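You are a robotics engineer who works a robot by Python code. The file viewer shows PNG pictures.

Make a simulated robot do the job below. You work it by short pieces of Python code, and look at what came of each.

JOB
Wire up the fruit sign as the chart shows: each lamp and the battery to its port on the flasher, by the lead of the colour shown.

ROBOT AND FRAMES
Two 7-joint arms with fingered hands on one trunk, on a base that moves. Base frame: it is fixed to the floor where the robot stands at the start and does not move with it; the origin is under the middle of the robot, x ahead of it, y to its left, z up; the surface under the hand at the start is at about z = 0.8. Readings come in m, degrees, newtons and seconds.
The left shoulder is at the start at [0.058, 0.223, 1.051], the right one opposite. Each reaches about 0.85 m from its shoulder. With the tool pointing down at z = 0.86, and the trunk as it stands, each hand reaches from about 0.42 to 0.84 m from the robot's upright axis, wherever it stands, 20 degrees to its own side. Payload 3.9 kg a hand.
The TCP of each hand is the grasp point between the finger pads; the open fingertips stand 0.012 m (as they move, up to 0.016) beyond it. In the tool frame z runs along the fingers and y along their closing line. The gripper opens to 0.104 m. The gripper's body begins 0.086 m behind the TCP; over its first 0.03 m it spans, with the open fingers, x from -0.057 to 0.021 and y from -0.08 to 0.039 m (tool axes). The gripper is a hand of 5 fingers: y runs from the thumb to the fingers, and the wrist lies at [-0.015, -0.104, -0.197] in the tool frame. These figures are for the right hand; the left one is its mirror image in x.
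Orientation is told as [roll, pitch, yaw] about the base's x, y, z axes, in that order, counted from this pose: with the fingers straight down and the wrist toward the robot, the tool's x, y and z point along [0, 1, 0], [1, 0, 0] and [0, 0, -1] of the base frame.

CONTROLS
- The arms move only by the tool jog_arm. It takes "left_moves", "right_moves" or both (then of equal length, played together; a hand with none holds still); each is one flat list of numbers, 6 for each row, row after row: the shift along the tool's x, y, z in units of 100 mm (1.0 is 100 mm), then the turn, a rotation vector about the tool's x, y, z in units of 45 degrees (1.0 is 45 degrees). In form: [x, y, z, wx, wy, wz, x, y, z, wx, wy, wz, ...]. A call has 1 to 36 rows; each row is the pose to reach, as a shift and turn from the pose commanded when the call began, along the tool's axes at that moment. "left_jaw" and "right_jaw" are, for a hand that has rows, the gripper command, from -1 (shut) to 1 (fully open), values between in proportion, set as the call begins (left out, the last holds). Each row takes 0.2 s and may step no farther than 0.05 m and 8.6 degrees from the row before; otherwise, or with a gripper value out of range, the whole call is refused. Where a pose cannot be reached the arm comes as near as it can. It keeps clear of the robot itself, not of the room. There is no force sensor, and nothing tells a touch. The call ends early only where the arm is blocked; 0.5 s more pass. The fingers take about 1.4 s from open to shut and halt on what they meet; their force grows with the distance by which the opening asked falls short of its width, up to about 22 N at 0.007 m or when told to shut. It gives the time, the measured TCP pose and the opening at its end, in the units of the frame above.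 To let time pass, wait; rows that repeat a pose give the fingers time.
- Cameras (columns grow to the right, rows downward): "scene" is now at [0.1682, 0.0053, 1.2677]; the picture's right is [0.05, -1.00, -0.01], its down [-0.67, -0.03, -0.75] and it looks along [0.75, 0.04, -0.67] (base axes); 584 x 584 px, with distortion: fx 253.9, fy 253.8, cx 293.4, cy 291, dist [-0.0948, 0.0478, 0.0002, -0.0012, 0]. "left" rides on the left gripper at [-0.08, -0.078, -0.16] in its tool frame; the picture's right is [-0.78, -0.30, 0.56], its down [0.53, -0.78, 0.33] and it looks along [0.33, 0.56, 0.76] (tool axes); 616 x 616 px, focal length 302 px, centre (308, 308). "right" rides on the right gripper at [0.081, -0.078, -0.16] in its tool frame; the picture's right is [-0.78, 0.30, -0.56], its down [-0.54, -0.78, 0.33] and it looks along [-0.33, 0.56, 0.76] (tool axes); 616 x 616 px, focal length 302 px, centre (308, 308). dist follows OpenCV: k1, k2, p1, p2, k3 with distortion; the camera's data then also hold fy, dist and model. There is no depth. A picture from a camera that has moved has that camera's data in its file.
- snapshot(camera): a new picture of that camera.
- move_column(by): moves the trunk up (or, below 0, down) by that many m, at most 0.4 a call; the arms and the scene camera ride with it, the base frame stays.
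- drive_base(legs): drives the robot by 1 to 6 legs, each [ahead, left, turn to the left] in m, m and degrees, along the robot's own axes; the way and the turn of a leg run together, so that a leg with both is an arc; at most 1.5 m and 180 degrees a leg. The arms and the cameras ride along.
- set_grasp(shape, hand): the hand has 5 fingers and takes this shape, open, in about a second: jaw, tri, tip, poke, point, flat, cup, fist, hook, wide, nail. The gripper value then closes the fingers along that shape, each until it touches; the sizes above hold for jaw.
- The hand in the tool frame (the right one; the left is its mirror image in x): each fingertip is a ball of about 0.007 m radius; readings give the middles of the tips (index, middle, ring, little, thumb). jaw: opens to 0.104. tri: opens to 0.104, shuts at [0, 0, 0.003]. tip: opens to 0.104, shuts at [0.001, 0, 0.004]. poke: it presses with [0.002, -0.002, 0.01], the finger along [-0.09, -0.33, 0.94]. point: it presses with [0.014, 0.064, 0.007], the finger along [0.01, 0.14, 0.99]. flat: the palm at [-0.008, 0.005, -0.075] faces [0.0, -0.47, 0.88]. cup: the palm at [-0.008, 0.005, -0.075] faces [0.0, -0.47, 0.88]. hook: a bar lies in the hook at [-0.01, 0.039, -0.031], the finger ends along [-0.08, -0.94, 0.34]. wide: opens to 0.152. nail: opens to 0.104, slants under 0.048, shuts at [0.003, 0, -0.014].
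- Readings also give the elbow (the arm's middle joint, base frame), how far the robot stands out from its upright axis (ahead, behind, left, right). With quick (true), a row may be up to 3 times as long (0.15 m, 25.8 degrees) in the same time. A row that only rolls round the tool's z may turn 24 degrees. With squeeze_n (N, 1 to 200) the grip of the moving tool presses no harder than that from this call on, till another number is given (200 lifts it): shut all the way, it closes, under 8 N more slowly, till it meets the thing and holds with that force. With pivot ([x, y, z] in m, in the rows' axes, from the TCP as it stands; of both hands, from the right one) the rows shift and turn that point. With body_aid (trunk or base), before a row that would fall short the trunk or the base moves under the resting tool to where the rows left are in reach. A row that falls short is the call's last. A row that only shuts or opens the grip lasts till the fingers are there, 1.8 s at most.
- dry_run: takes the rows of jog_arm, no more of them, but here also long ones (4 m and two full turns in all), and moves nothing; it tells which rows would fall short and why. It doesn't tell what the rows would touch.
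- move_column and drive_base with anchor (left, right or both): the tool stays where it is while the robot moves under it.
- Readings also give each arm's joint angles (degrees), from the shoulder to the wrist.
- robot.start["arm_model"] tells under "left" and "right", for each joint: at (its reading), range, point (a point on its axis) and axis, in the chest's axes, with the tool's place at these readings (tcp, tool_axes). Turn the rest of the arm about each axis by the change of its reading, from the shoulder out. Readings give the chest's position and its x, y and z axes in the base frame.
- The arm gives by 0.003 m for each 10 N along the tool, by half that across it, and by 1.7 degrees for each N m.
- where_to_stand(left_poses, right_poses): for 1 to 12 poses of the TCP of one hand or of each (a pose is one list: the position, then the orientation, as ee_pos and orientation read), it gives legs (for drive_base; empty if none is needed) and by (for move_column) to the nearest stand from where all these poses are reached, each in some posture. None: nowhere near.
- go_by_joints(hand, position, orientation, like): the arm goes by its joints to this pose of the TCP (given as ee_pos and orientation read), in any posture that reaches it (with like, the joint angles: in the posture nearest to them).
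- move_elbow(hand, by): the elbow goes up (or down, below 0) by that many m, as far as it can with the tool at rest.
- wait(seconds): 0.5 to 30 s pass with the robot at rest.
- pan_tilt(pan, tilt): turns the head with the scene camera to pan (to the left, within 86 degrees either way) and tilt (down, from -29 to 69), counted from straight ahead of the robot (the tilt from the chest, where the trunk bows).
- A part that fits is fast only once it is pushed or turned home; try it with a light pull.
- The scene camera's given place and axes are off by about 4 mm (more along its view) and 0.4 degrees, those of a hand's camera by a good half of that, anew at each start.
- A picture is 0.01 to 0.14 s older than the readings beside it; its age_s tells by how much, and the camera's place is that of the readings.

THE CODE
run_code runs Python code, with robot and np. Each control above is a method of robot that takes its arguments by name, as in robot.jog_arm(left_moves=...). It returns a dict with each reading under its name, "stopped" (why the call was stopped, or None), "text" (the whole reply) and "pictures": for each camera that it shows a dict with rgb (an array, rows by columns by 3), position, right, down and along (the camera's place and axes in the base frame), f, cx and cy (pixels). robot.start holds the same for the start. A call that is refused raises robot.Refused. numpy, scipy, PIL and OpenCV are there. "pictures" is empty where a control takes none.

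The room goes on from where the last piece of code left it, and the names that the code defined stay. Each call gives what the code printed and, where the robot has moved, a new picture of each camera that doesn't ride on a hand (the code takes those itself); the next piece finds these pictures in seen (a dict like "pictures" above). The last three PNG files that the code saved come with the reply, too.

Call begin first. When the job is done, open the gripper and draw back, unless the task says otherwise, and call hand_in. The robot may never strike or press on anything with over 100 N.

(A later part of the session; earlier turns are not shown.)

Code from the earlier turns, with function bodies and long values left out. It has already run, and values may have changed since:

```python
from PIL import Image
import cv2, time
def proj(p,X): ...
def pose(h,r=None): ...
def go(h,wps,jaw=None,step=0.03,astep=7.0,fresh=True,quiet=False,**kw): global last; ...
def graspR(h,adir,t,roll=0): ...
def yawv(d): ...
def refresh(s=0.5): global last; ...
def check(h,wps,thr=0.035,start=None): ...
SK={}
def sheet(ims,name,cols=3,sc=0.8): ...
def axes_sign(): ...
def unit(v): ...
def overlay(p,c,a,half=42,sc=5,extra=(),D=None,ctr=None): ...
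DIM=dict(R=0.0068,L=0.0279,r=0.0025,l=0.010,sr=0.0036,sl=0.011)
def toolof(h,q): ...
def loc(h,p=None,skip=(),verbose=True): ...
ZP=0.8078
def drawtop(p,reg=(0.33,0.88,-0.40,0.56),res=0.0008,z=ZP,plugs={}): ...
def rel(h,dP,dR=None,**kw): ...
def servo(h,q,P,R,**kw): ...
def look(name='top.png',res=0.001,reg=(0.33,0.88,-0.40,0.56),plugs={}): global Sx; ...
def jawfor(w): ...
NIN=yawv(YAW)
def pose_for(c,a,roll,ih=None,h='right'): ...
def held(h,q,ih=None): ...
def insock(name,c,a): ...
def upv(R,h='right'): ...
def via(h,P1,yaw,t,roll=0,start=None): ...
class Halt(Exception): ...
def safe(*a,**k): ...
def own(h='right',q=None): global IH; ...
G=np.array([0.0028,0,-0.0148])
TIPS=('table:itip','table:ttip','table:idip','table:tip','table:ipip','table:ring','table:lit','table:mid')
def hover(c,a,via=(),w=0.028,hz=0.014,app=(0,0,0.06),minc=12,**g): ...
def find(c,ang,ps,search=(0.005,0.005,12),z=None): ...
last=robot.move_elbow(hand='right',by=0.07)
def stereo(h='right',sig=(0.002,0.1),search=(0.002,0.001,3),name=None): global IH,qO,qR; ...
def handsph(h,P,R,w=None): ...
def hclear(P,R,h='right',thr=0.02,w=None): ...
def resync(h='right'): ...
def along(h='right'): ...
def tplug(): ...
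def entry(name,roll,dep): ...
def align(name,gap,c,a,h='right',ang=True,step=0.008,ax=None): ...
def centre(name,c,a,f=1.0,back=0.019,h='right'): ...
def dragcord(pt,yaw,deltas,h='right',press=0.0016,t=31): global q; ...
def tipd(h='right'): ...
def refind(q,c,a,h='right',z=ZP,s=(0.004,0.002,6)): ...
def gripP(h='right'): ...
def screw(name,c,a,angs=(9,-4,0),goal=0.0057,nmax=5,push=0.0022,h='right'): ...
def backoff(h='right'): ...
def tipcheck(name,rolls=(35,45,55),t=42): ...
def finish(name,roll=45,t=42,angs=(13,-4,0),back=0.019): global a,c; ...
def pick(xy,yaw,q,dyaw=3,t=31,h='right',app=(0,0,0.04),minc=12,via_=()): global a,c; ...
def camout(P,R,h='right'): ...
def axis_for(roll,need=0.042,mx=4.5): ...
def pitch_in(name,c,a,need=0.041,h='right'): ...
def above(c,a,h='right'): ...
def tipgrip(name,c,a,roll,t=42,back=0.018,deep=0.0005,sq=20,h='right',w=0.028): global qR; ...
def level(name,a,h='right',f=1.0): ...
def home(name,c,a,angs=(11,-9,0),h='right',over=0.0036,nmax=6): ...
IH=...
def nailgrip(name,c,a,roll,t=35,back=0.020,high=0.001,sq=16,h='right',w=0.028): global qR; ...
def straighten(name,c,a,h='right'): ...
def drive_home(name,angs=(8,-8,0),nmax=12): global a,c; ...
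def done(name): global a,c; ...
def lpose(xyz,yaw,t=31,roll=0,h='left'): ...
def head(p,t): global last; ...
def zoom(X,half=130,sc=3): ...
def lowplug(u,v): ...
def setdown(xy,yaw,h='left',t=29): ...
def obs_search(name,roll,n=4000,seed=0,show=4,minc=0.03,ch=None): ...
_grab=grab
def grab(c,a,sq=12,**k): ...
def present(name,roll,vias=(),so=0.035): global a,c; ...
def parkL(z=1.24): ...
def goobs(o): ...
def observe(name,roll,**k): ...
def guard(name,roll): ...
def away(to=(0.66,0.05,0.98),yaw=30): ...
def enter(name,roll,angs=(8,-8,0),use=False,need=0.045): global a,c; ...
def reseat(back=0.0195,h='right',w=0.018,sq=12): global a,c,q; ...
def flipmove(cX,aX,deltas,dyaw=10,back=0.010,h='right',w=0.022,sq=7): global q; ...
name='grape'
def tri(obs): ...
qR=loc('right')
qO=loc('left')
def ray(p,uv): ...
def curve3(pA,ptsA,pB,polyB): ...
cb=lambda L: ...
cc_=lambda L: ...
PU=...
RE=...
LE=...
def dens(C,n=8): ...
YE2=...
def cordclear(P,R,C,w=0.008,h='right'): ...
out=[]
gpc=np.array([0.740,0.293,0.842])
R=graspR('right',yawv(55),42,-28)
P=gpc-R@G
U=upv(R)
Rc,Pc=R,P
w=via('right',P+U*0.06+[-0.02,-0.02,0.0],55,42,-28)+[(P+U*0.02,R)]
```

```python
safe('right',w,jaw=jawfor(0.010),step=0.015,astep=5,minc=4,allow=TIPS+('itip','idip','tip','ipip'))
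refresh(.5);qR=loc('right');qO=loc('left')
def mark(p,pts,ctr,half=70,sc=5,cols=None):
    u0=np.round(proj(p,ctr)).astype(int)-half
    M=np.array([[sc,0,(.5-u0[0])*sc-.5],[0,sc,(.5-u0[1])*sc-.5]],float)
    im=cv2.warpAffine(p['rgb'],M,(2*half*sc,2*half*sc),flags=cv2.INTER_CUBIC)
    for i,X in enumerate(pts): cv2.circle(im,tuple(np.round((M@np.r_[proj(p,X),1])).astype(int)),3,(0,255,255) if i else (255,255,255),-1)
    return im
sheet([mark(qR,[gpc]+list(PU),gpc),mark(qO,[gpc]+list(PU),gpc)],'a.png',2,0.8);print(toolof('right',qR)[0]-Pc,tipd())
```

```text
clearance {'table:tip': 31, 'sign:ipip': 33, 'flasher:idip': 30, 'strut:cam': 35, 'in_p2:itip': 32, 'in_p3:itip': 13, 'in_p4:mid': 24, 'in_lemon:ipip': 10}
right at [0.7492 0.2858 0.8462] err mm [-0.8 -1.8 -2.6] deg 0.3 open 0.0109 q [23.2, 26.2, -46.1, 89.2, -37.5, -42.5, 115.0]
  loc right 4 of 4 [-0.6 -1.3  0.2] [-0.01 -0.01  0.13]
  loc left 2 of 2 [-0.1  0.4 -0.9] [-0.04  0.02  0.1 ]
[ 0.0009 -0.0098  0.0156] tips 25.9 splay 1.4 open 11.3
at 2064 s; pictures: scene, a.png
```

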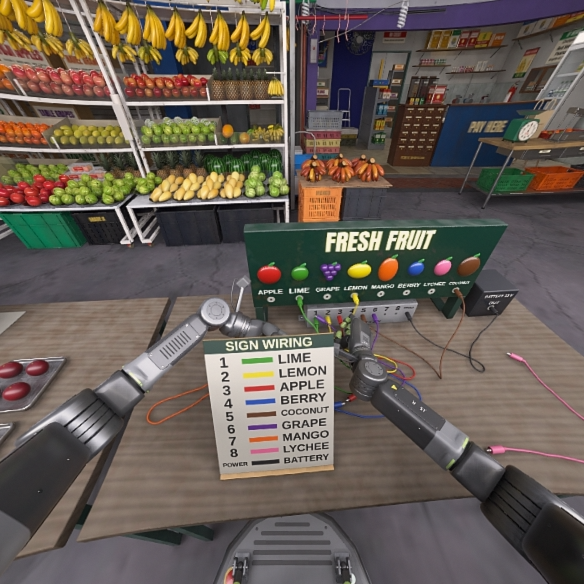

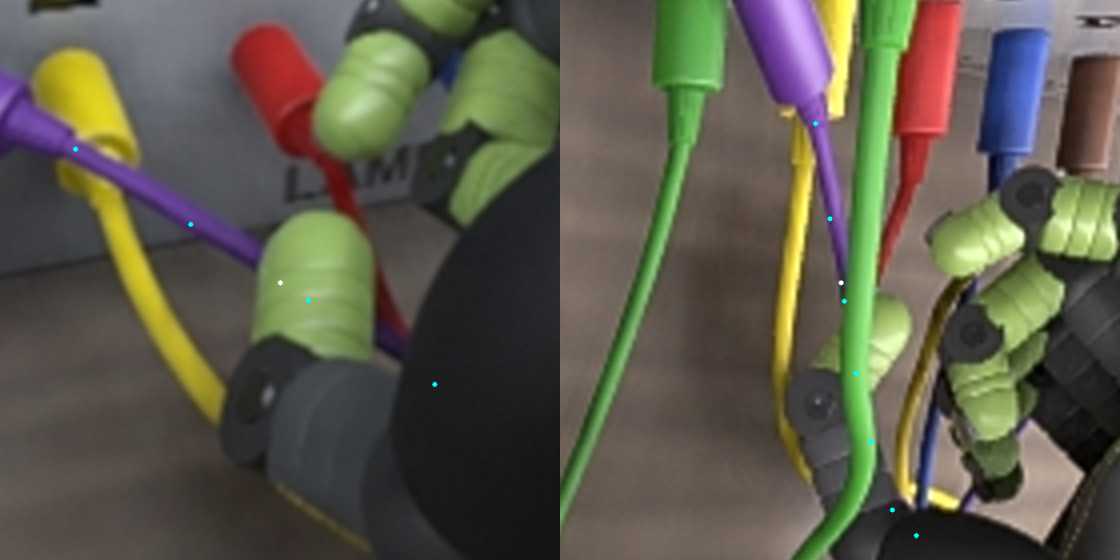

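```python
a55=yawv(55);Uh=np.cross(Rc[:,1],a55);Uh*=np.sign(Uh[2]);print(Uh,(toolof('right',qR)[0]-Pc)@Rc[:,1])
resync()
servo('right',qR,Pc+Uh*0.016,Rc,step=0.004,quiet=True);qR=loc('right',verbose=False);print((toolof('right',qR)[0]-Pc-Uh*0.016)*1e3)
servo('right',qR,Pc+Uh*0.007,Rc,step=0.003,quiet=True);qR=loc('right',verbose=False);print((toolof('right',qR)[0]-Pc-Uh*0.007)*1e3)
qO=loc('left',verbose=False);ims=[mark(qR,[gpc]+list(PU),gpc),mark(qO,[gpc]+list(PU),gpc)]
servo('right',qR,Pc-Uh*0.001,Rc,step=0.003,quiet=True);refresh(.5);qR=loc('right',verbose=False);print((toolof('right',qR)[0]-Pc)*1e3)
qO=loc('left',verbose=False);sheet(ims+[mark(qR,[gpc]+list(PU),gpc),mark(qO,[gpc]+list(PU),gpc)],'a.png',2,0.7)
```

```text
[-0.3846  0.2693  0.8829] 0.01295499631214364
[-0.5415 -1.0901  0.22  ]
[0.6456 0.4634 0.5317]
[-0.0373  0.2344 -0.6979]
at 2068 s; pictures: scene, a.png
```

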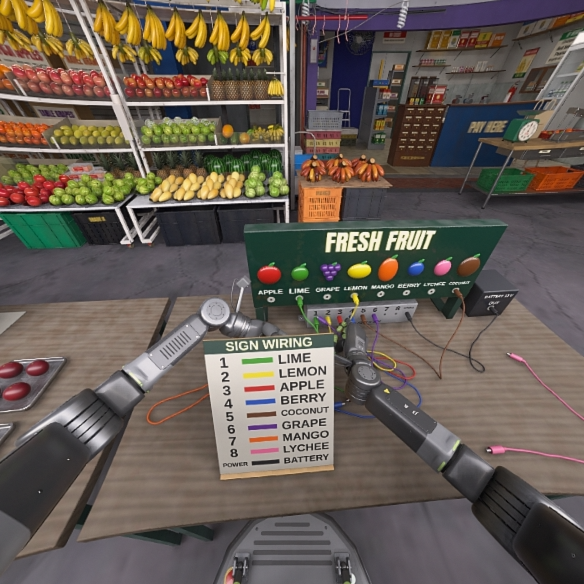

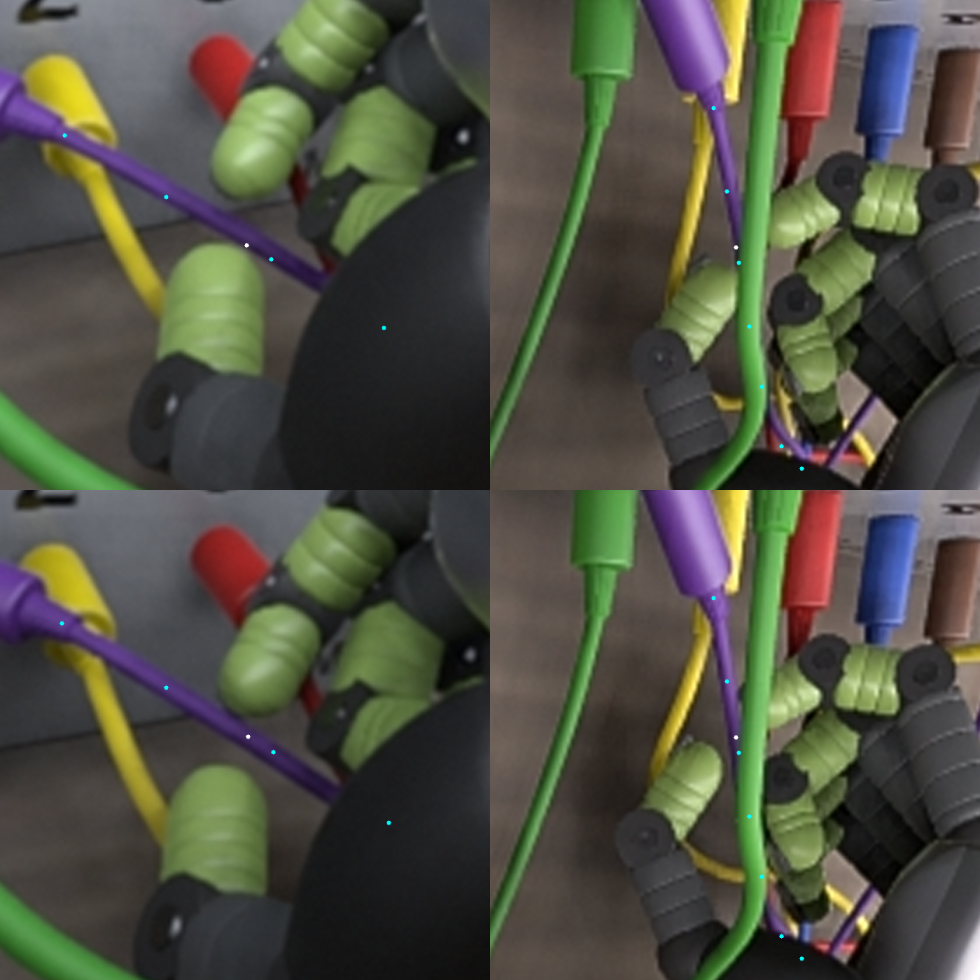

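```python
rel('right',[0,0,0],jaw=-1,squeeze_n=7,quiet=True);refresh(1.0);print(tipd())
qR=loc('right',verbose=False);qO=loc('left',verbose=False);ims=[mark(qR,[gpc],gpc,100,4),mark(qO,[gpc],gpc,100,4)]
rel('right',[-0.008,-0.004,0.022],step=0.005,quiet=True);refresh(.5);print(tipd())
qR=loc('right',verbose=False);qO=loc('left',verbose=False);sheet(ims+[mark(qR,[gpc],gpc,100,4),mark(qO,[gpc],gpc,100,4)],'a.png',2,0.7)
```

```text
tips 12.7 splay 1.3 open 0.2
tips 12.7 splay 1.3 open 0.2
at 2073 s; pictures: scene, a.png
```

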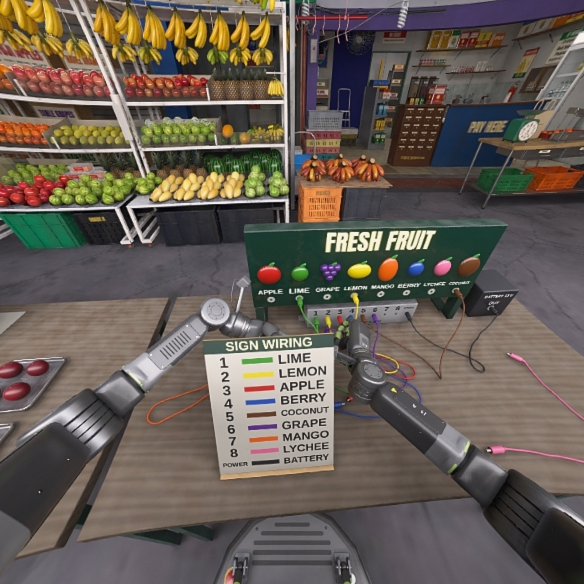

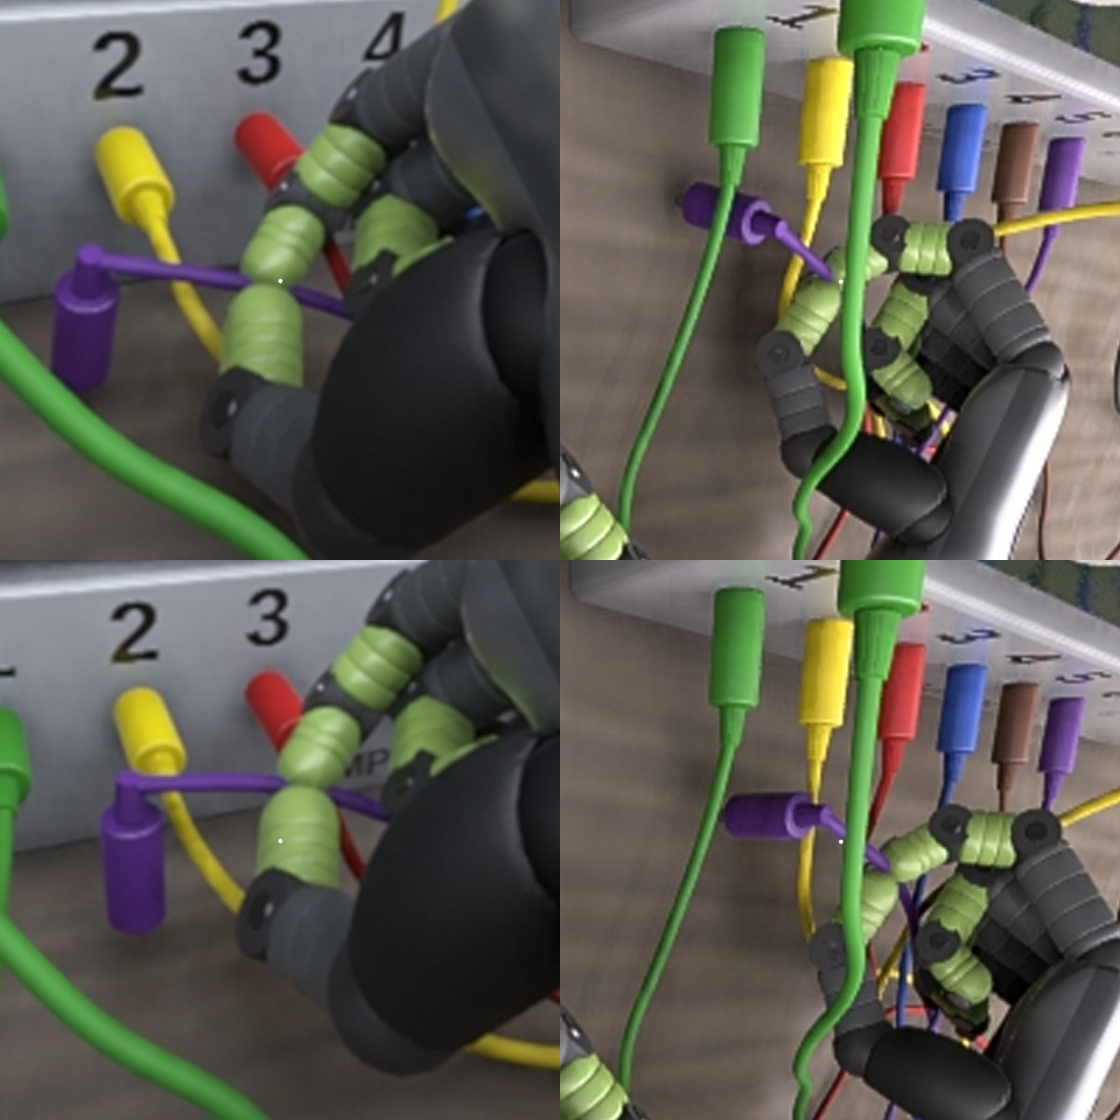

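```python
def cpose(xyz,yaw,t,roll): R=graspR('right',yawv(yaw),t,roll);return np.array(xyz,float)-R@G,R
w=[cpose((0.715,0.28,0.895),58,42,-22),cpose((0.68,0.265,0.915),68,38,-10),cpose((0.63,0.24,0.915),90,33,0)]
safe('right',w,step=0.01,astep=4,fresh=False,minc=6,allow=TIPS+('itip','idip','tip','ipip'));refresh(.5);print(tipd())
qR=loc('right',verbose=False);qO=loc('left',verbose=False);Image.fromarray(np.hstack([qR['rgb'],qO['rgb']])).save('c.png')
```

```text
clearance {'chart:camwire': 25, 'in_lemon:ipip': 15}
right at [0.6265 0.2465 0.9011] err mm [-3.5  0.8  0. ] deg 0.5 open 0.0002 q [45.9, 61.7, -64.4, 110.1, 54.9, -35.9, 62.8]
tips 12.7 splay 1.3 open 0.2
at 2078 s; pictures: scene, c.png
```

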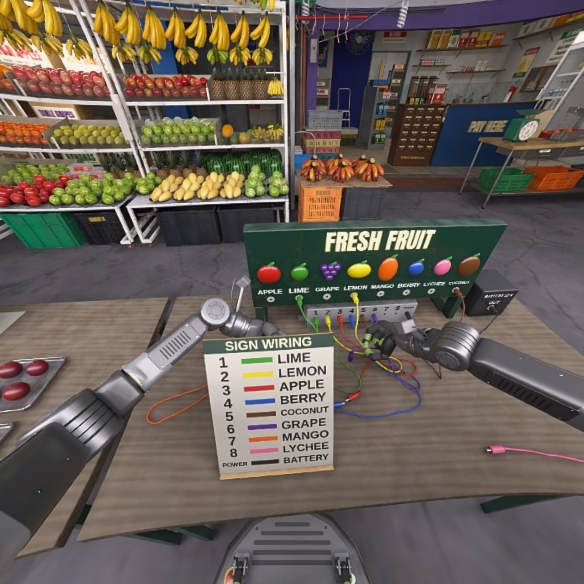

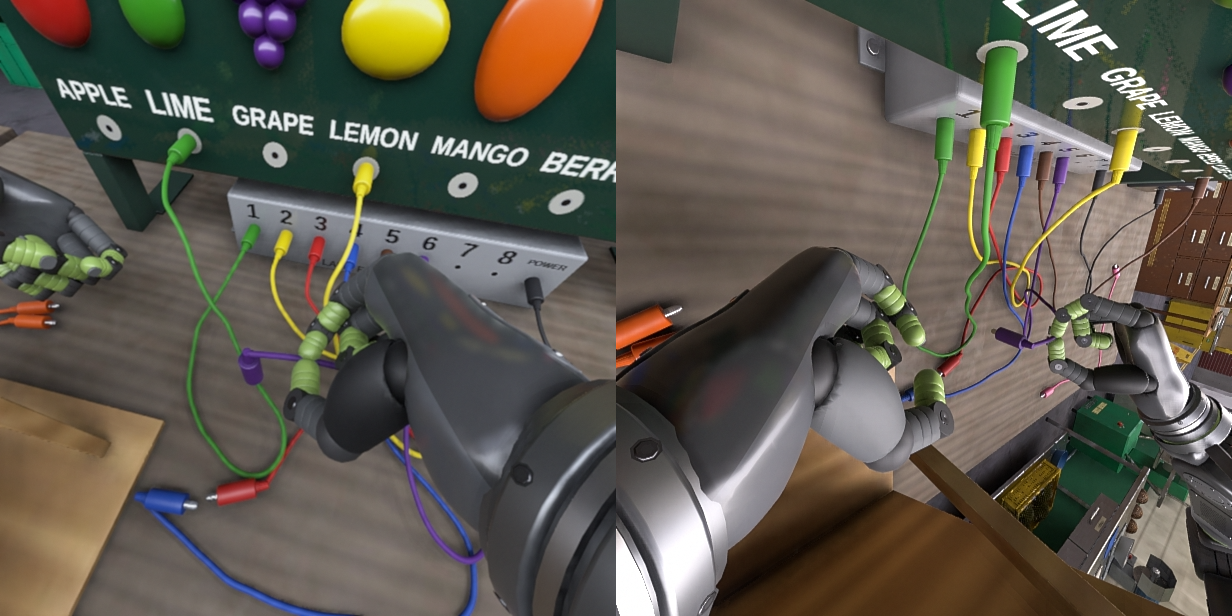

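```python
w=[cpose((0.56,0.20,0.91),115,31,0),cpose((0.49,0.165,0.90),140,31,0),cpose((0.45,0.15,0.885),152,31,0)]
safe('right',w,step=0.012,astep=4,fresh=False,minc=10);refresh(.7);print(tipd())
qR=loc('right',verbose=False);Image.fromarray(qR['rgb']).save('c.png')
look(res=0.0006,reg=(0.36,0.86,-0.10,0.45))
```

```text
right at [0.4424 0.1531 0.871 ] err mm [-3.   0.6  0.1] deg 0.4 open 0.0002 q [38.9, 75.8, -64.2, 103.3, 124.0, -60.4, -47.3]
tips 12.7 splay 1.3 open 0.2
at 2082 s; pictures: scene, c.png, top.png
```

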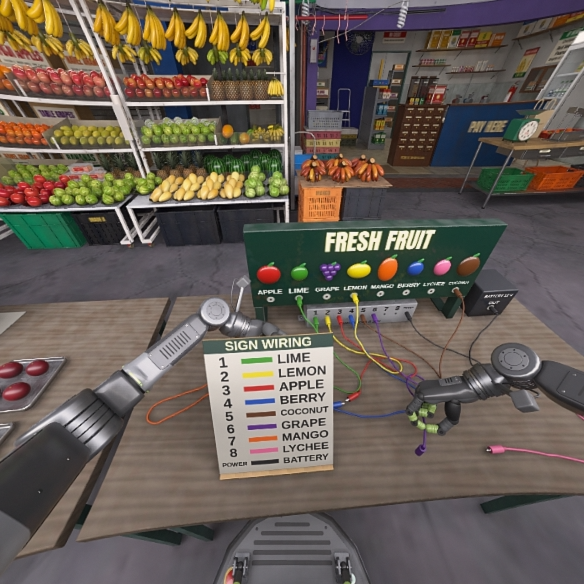

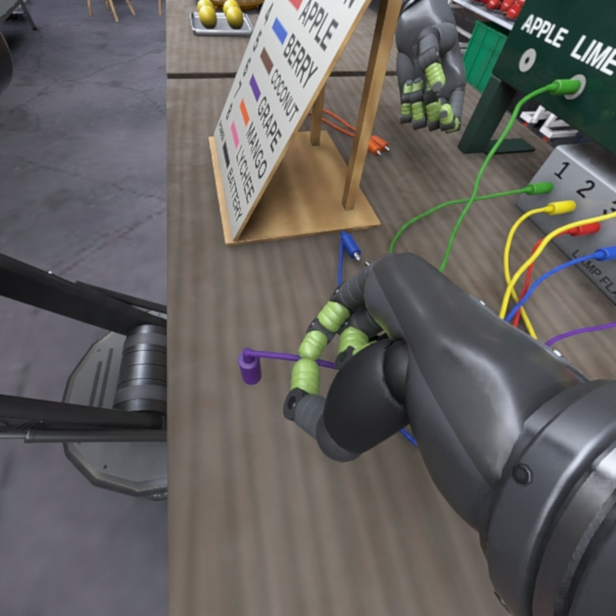

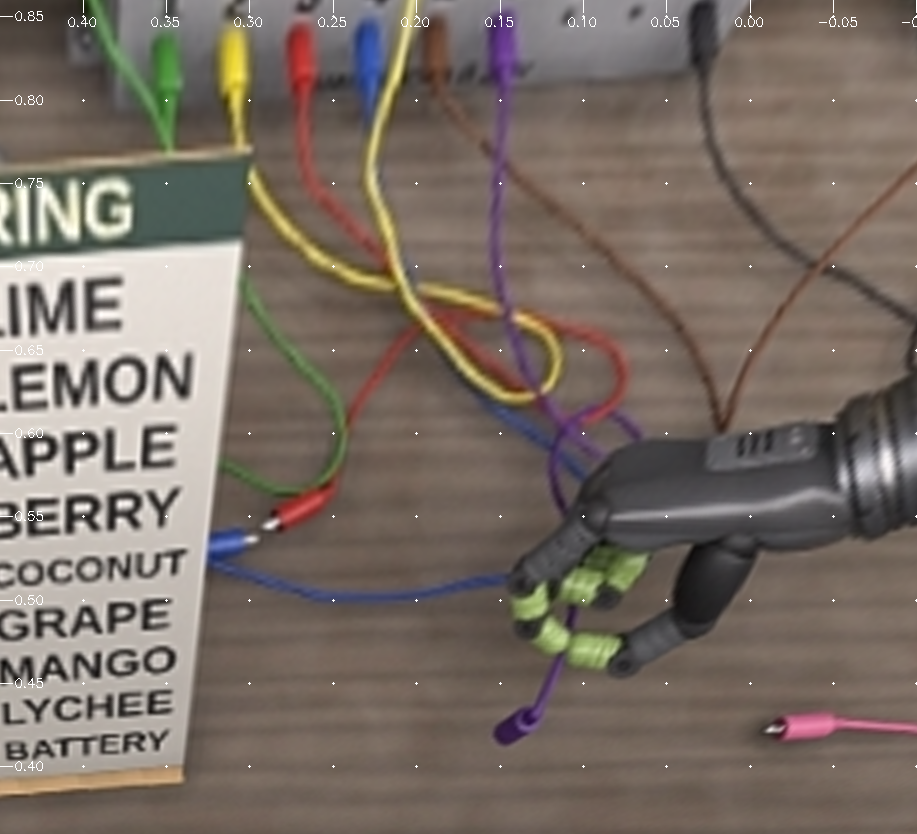

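```python
rel('right',[-0.006,0.01,-0.027],step=0.006,quiet=True)
d=np.array([0.95,-0.3,0])
for th0,th1 in ((0,25),(25,50),(50,75)):
    s=0.05*(np.sin(np.radians(th1))-np.sin(np.radians(th0)));z=0.05*(np.cos(np.radians(th1))-np.cos(np.radians(th0)))
    rel('right',d*s+[0,0,z-0.001],step=0.005,quiet=True)
refresh(.5);qR=loc('right',verbose=False);im1=qR['rgb'];print(pose('right')[0])
rel('right',[0,0,0],jaw=jawfor(0.028),quiet=True);refresh(.5)
rel('right',[0,0,0.06],step=0.01,quiet=True);refresh(.7)
q=loc('right',verbose=False);Image.fromarray(np.hstack([im1,q['rgb']])).save('c.png')
Image.fromarray(drawtop(q,(0.36,0.60,0.02,0.30),res=0.0005)).save('a.png')
```

```text
[0.482  0.1485 0.8046]
at 2093 s; pictures: scene, c.png, a.png
```

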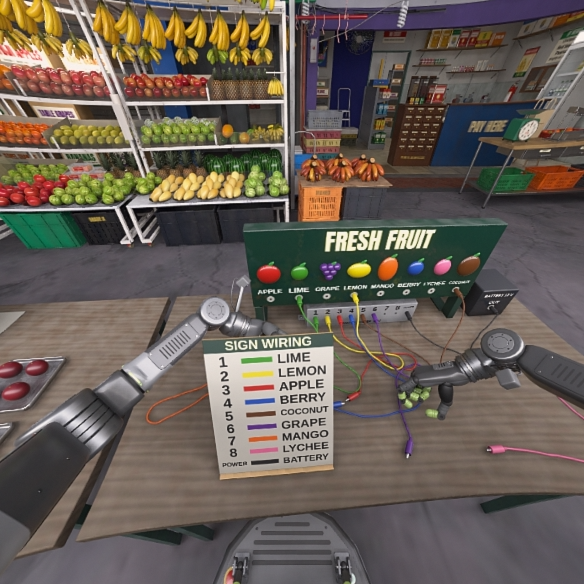

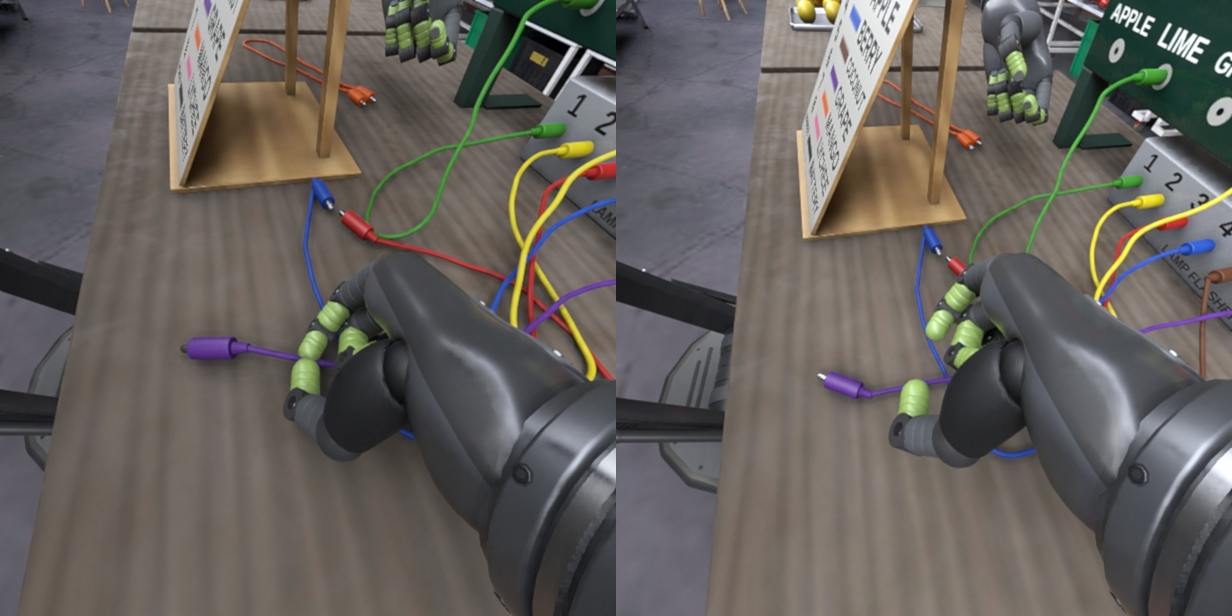

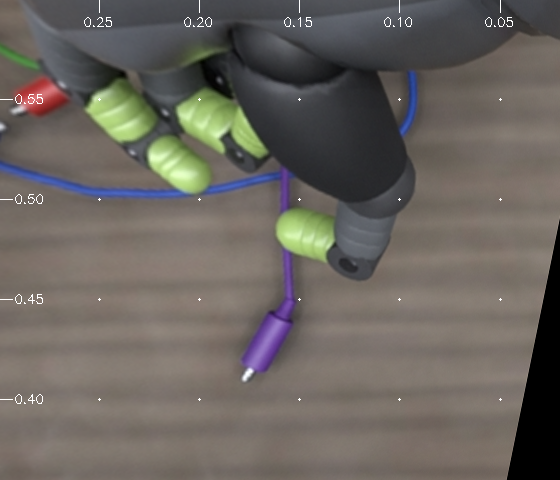

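```python
def gripinfo(h='right'):
    f=np.array(last[h+'_fingertips']);gp=(f[0]+f[4])/2;ci,ai=IH;d=gp-ci;up=np.cross([0,1,0],ai);up=unit(up)*(-1 if up[2]>0 else 1)
    return 'back %.1f above %.1f open %.1f'%(-d@ai*1e3,d@up*1e3,last[h+'_opening']*1e3)
pick([0.418,0.173],151,q,dyaw=3)
print(gripinfo())
```

```text
found [0.4174 0.1735 0.8078] yaw 150.2 [(50, 46)]
  clearance {'table:itip': 12, 'table:palm': 30}
right at [0.431  0.1635 0.8085] err mm [ 0.5 -2.1  0.8] deg 0.2 open 0.0284 q [34.6, 70.6, -67.6, 98.7, 121.2, -55.3, -52.5]
  plug [0.4186 0.1731 0.8078] 150.5 [(38, 36)] n 0
  plug [0.4197 0.1726 0.8078] 150.0 [(45, 42)] n 0
  tool err before closing [-1.7 -0.8 -0.4]
  refit [0.4156 0.1642 0.8078] 159.7 [(35, 32)] (array([ 0.0201, -0.0056, -0.0044]), array([ 0.8505, -0.117 ,  0.5128]))
  tool err closed [-1.4 -2.2 -0. ] tips 21.1 splay 4.3 open 4.2
   tips 23.4 splay -0.2 open 3.6
Traceback (most recent call last):
  File "code284", line 4, in <module>
    pick([0.418,0.173],151,q,dyaw=3)
    ~~~~^^^^^^^^^^^^^^^^^^^^^^^^^^^^
  File "code165", line 7, in pick
    chk(h);ims.append(own(h));sheet(ims,'p.png',4,0.6)
    ~~~^^^
  File "code76", line 4, in chk
    if last[h+'_opening']<0.004: raise Halt('plug lost')
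                                 ^^^^^^^^^^^^^^^^^^^^^^^
Halt: plug lost
at 2100 s; pictures: scene
```

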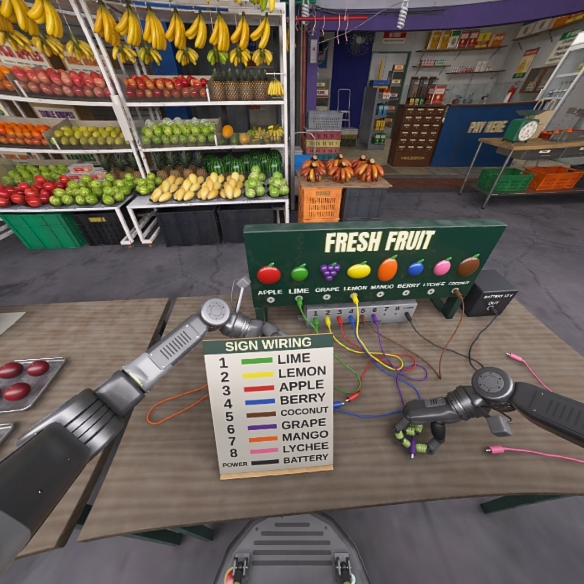

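```python
q=loc('right',verbose=False);c,a=held('right',q);ims=[overlay(q,c,a,45,6)];print(gripinfo(),np.round(np.array(last['right_fingertips'])[[0,4]]*1e3,1))
rel('right',[0,0,-0.0145],step=0.005,quiet=True)
rel('right',[0,0,0],jaw=jawfor(0.030),quiet=True);refresh(.5);rel('right',[0,0,0.014],quiet=True);refresh(.5)
q=loc('right',verbose=False);c[2]=ZP;c,a,_=refind(q,c,unit(a*[1,1,0]));ims.append(overlay(q,c,a,45,6));sheet(ims,'a.png',2,0.8)
print(np.round(np.array(last['right_fingertips'])[[0,4]]*1e3,1))
```

```text
back 18.4 above -1.9 open 3.6 [[  3.4   9.  -10.9]
 [  3.6 -14.3 -13.5]]
  plug [0.416  0.1576 0.8078] 183.2 [(29, 27)] n 0
[[  1.8  21.8 -14. ]
 [  1.8 -23.1 -15. ]]
at 2104 s; pictures: scene, a.png
```

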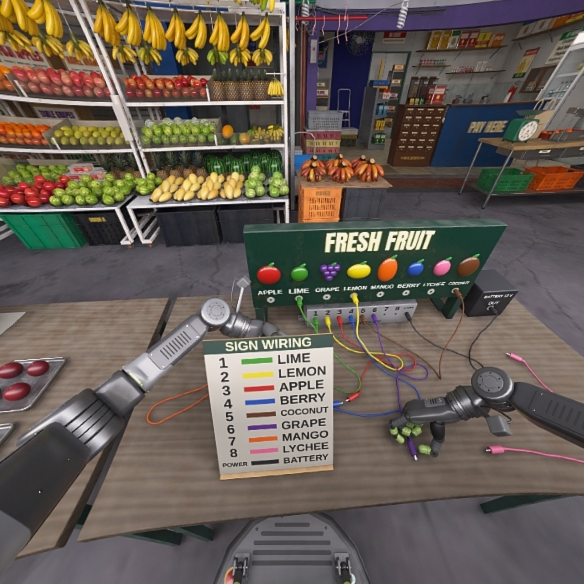

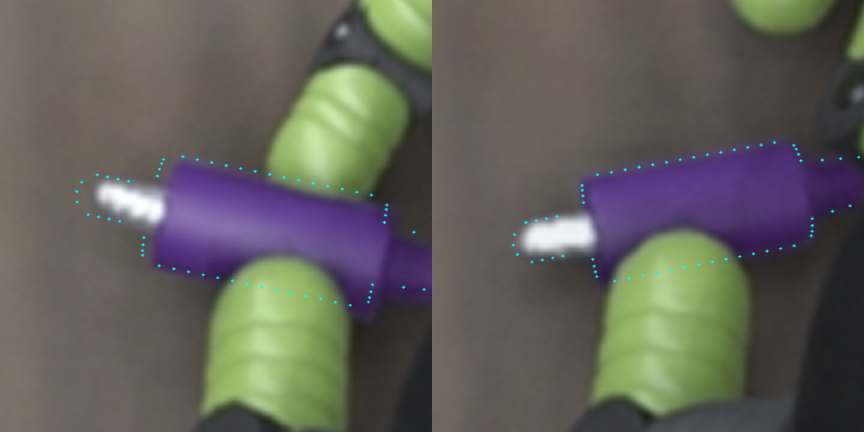

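```python
def pick2(xy,yaw,q,dyaw=3,t=31,h='right',press=0.0003,sq=12,app=(0,0,0.03),minc=12):
    global c,a
    c,a=find(xy,yaw,[q]);g=dict(t=t,dyaw=dyaw if h=='right' else -dyaw,h=h)
    hover(c,a,app=app,minc=minc,**g)
    ims=_grab(c,a,sq=sq,press=press,**g)
    for i in range(2): rel(h,[0,0,0.007],step=0.007,quiet=True)
    sheet(ims,'p.png',4,0.6)
    ims.append(own(h));sheet(ims,'p.png',4,0.6);print(gripinfo(h),IH[0])
pick2(c[:2],183,q)
```

```text
found [0.416  0.1576 0.8078] yaw 183.2 [(41, 39)]
  clearance {'table:itip': 12, 'table:palm': 30}
right at [0.4317 0.1585 0.8062] err mm [ 0.4  0.3 -1.5] deg 0.2 open 0.029 q [45.9, 58.1, -73.0, 88.6, 113.5, -81.7, -67.5]
  plug [0.4167 0.1574 0.8078] 183.4 [(41, 37)] n 0
  plug [0.4171 0.1584 0.8078] 183.8 [(44, 38)] n 0
  tool err before closing [ 1.2  1.  -0.4]
  refit [0.4168 0.1563 0.8078] 188.3 [(33, 33)] (array([ 0.0197, -0.002 , -0.004 ]), array([ 0.8563, -0.0241,  0.5159]))
  tool err closed [-1.2  1.   0.5] tips 23.3 splay 1.5 open 8.2
  own [(34, 34)] shift mm 0.7 deg 0.1 tips 24.0 splay 1.5 open 7.4
back 19.7 above -0.3 open 7.4 [ 0.0193 -0.0026 -0.0039]
at 2112 s; pictures: scene, p.png
```

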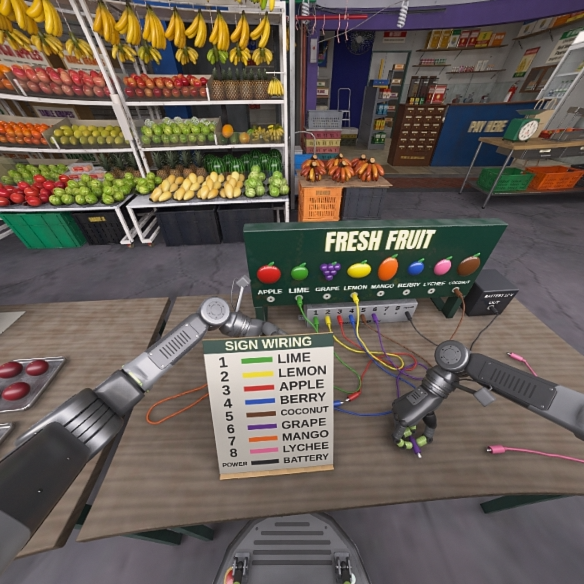

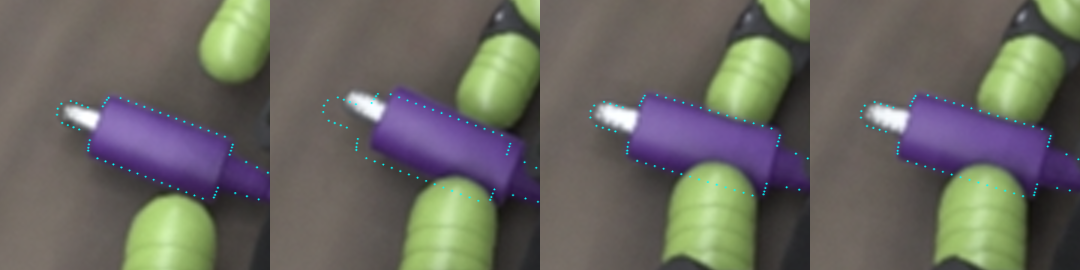

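```python
def approach(name,roll,tol=0.0006,use=False):
    global c,a
    resync();P,R=entry(name,roll,0);go('right',[(P-NIN*0.008,R)],fresh=False,step=0.008,astep=4,quiet=True);refresh(.5)
    n,r,u=axes_sign()
    for k in range(6):
        c,a=stereo(search=None,name=None if (use or k==0) else name);print('  ',insock(name,c,a),gripinfo());d=c+a*DIM['l']-SK[name]
        if above(c,a)>0.0036 or last['right_opening']<0.0052: raise Halt('grip creeping')
        ax=axis_for(roll);e=np.hypot(d@r,d@u);ang=np.degrees(np.arccos(min(1,a@ax)))
        if k and e<tol*(1+.25*(k>2)+.3*(k>3)) and -d@n<0.005: return True
        align(name,0.004 if k==0 else 0.0035 if use else 0.0025,c,a,ang=ang>1.5,ax=ax);refresh(.5)
    return False
w=[pose_for((0.43,0.16,0.86),yawv(175),0),pose_for((0.47,0.18,0.90),yawv(140),0),pose_for((0.53,0.21,0.92),yawv(105),0),pose_for((0.60,0.25,0.94),yawv(70),10),pose_for((0.665,0.29,0.95),yawv(40),28)]
safe('right',w,step=0.018,astep=6,fresh=False);im=own();print(gripinfo(),last['right_elbow'])
for ro in (28,32,38,44): print(ro,check('right',[pose_for((0.73,0.325,0.945),yawv(12),ro),entry(name,ro,0.0104)],thr=0.04)[0])
```

```text
clearance {'table:itip': 23}
right at [0.6513 0.2831 0.9352] err mm [ 0.2 -0.8 -2. ] deg 0.4 open 0.0079 q [54.4, 45.3, -60.5, 111.1, 48.0, -81.3, 125.1]
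  own [(34, 30)] shift mm 0.5 deg 0.2 tips 22.8 splay -0.3 open 7.9
back 18.6 above 0.8 open 7.9 [0.3725, -0.0125, 1.0844]
28 {'sign:itip': 11, 'sign:cam': 17, 'lamps:tmcp': 22, 'lamps:palm2': 31, 'flasher:idip': 30, 'chart:wrist': 14, 'in_lime:tip': 34, 'in_lemon:ipip': 7, 'in_lemon:palm': 31}
32 {'sign:itip': 11, 'sign:cam': 17, 'lamps:tmcp': 20, 'lamps:palm2': 32, 'flasher:idip': 28, 'chart:wrist': 22, 'in_lime:tip': 36, 'in_lemon:ipip': 8, 'in_lemon:palm': 29}
38 {'sign:itip': 11, 'sign:cam': 17, 'lamps:tmcp': 18, 'lamps:palm2': 32, 'flasher:idip': 25, 'chart:wrist': 34, 'in_lemon:ipip': 11, 'in_lemon:palm': 25}
44 {'sign:itip': 11, 'sign:cam': 17, 'lamps:tmcp': 16, 'lamps:palm2': 34, 'flasher:idip': 22, 'in_lemon:imcp': 6, 'in_lemon:palm': 22}
at 2119 s; pictures: scene
```

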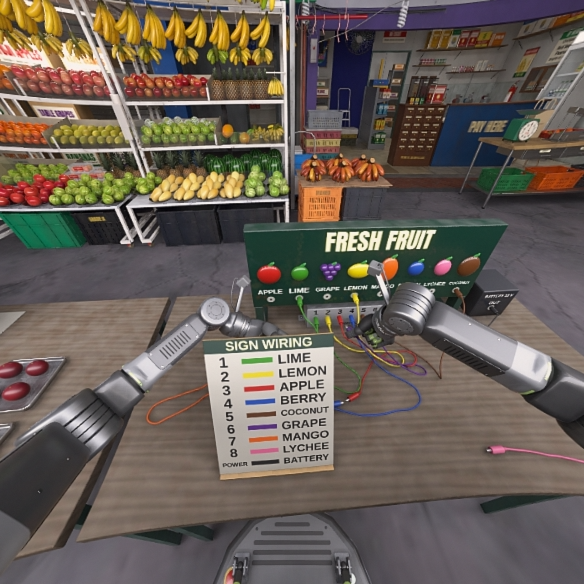

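```python
ROLL=36
present(name,ROLL,[pose_for((0.71,0.315,0.95),yawv(18),36),pose_for((0.74,0.323,0.943),yawv(8),36)]);print(gripinfo(),above(c,a))
Image.fromarray(np.hstack([qR['rgb'],qO['rgb']])).save('c.png')
```

```text
clearance {'chart:wrist': 30, 'in_lemon:ipip': 26}
right at [0.7504 0.3291 0.9247] err mm [ 0.6 -0.4 -1.4] deg 0.4 open 0.0079 q [58.1, 23.6, -59.1, 86.8, 37.6, -89.8, 154.6]
  own [(31, 26)] shift mm 1.0 deg 1.0 tips 22.7 splay 1.7 open 7.9
  stereo [(32, 31), (34, 32)] (5, 2) moved [0.7 0.6 0.8] deg 8.9 t 24.1 [ 0.0192 -0.0045 -0.0034] tips 22.7 splay 1.7 open 7.9
tip: gap 24.9 right -1.4 up 3.7 mm; axis right -0.7 up 9.2 deg
back 19.0 above 2.7 open 7.9 0.002636235715821669
at 2127 s; pictures: scene, b.png, c.png
```

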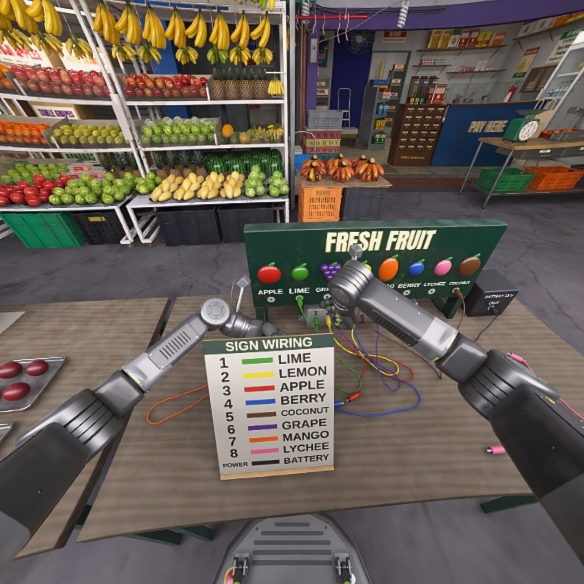

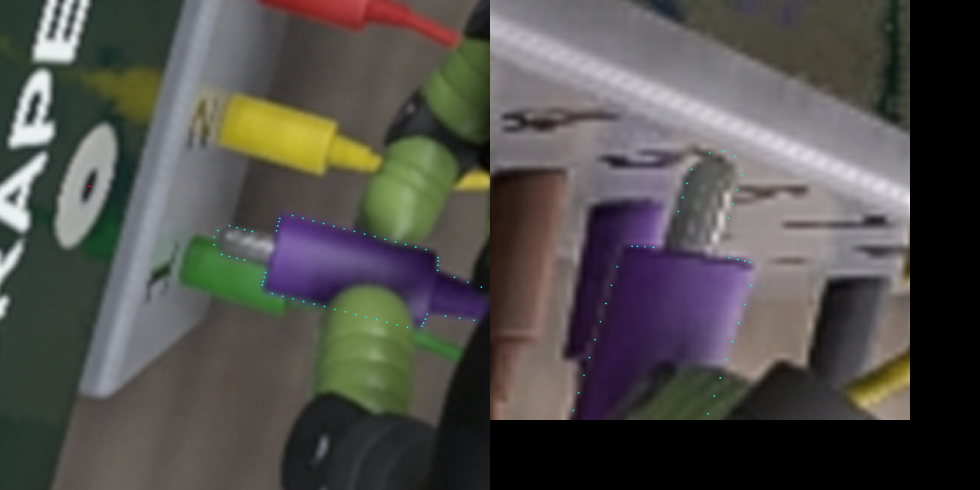

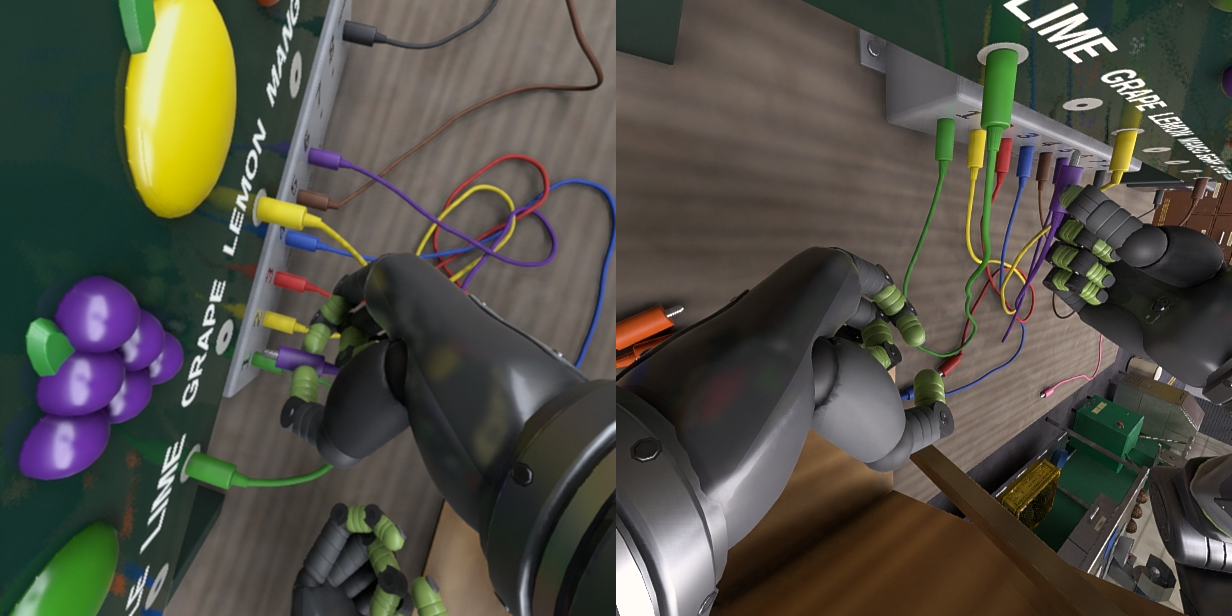

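```python
def meas():
    global c,a
    c,a=stereo(search=None);print('     t=%.1f'%last['time'] if 'time' in last else '',gripinfo(),np.round(np.array(last['right_fingertips'])[[0,4]]*1e3,1).tolist())
meas();refresh(2);meas();refresh(2);meas()
```

```text
stereo [(32, 30), (35, 30)] (5, 2) moved [-0.  0. -0.] deg 0.1 t 24.0 [ 0.0191 -0.0046 -0.0034] tips 22.7 splay 1.7 open 7.9
 back 19.0 above 2.7 open 7.9 [[4.0, 10.1, -12.5], [2.3, -12.4, -14.5]]
  stereo [(32, 31), (36, 30)] (5, 2) moved [-0. -0. -0.] deg 0.2 t 24.1 [ 0.0191 -0.0045 -0.0034] tips 22.7 splay 1.7 open 7.9
 back 19.0 above 2.7 open 7.9 [[4.0, 10.1, -12.5], [2.3, -12.4, -14.5]]
  stereo [(33, 31), (36, 27)] (5, 2) moved [ 0.8 -0.1 -1.6] deg 4.6 t 26.7 [ 0.0193 -0.0034 -0.002 ] tips 24.6 splay 0.6 open 7.3
 back 19.3 above 3.6 open 7.3 [[4.0, 10.1, -12.5], [3.4, -14.3, -15.2]]
at 2131 s; pictures: scene
```

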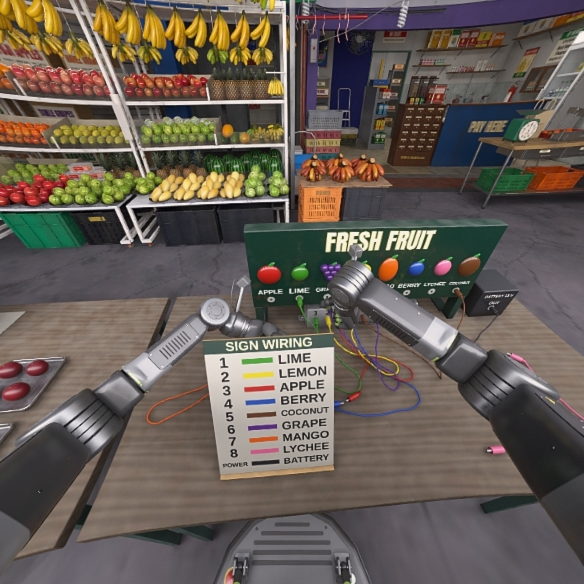

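```python
resync()
w=[pose_for((0.72,0.315,0.95),yawv(12),36),pose_for((0.66,0.28,0.945),yawv(40),28),pose_for((0.60,0.24,0.93),yawv(70),10),pose_for((0.53,0.20,0.90),yawv(105),0),pose_for((0.47,0.17,0.87),yawv(140),0),pose_for((0.43,0.16,0.85),yawv(160),0)]
safe('right',w,step=0.02,astep=7,fresh=False,squeeze_n=7);im=own();print(gripinfo())
for k in range(5):
    refresh(2);own();print('  ',gripinfo(),IH[0])
```

```text
right at [0.4449 0.1561 0.8388] err mm [-1.5 -0.7 -0.8] deg 0.2 open 0.0083 q [42.4, 72.8, -71.1, 101.2, 120.7, -57.8, -53.1]
  own [(32, 30)] shift mm 1.2 deg 1.1 tips 24.5 splay 1.6 open 8.3
back 19.7 above 4.5 open 8.3
  own [(31, 29)] shift mm 0.6 deg 3.0 tips 24.4 splay 0.5 open 8.4
   back 18.7 above 4.7 open 8.4 [ 0.0188 -0.0025 -0.0022]
  own [(32, 32)] shift mm 0.4 deg 2.0 tips 24.4 splay 0.5 open 8.0
   back 18.5 above 4.9 open 8.0 [ 0.0183 -0.0031 -0.0019]
  own [(32, 32)] shift mm 0.2 deg 0.0 tips 24.4 splay 0.5 open 8.0
   back 18.5 above 5.0 open 8.0 [ 0.0183 -0.0031 -0.0018]
  own [(32, 32)] shift mm 0.1 deg 0.1 tips 24.4 splay 0.5 open 8.0
   back 18.5 above 5.1 open 8.0 [ 0.0182 -0.003  -0.0017]
  own [(32, 32)] shift mm 0.1 deg 0.3 tips 24.4 splay 0.5 open 8.0
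   back 18.5 above 5.2 open 8.0 [ 0.0182 -0.003  -0.0016]
at 2149 s; pictures: scene
```

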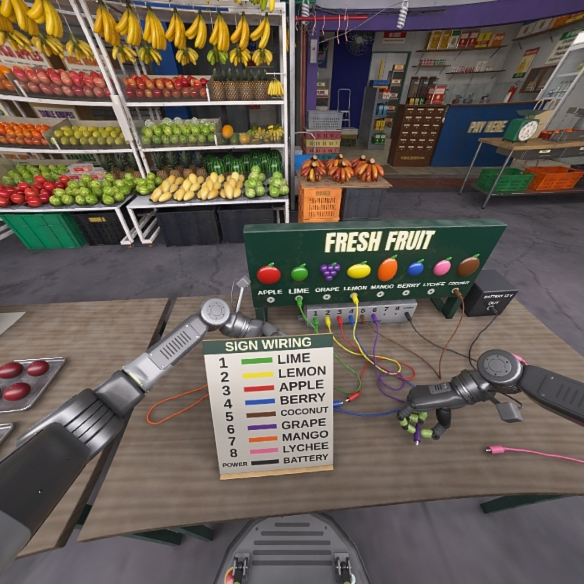

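```python
safe('right',[pose_for((0.44,0.175,0.845),yawv(178),0)],step=0.01,fresh=False);own()
q=loc('right',verbose=False);Image.fromarray(drawtop(q,(0.42,0.58,0.10,0.30),res=0.00025,z=0.803)).save('a.png')
look(res=0.0004,reg=(0.40,0.65,0.05,0.35))
```

```text
right at [0.4559 0.1762 0.837 ] err mm [ 0.1 -0.9  1.4] deg 0.1 open 0.008 q [47.7, 62.0, -71.5, 95.3, 114.9, -72.8, -59.7]
  own [(32, 32)] shift mm 0.1 deg 0.3 tips 24.4 splay 2.3 open 8.0
at 2150 s; pictures: scene, a.png, top.png
```

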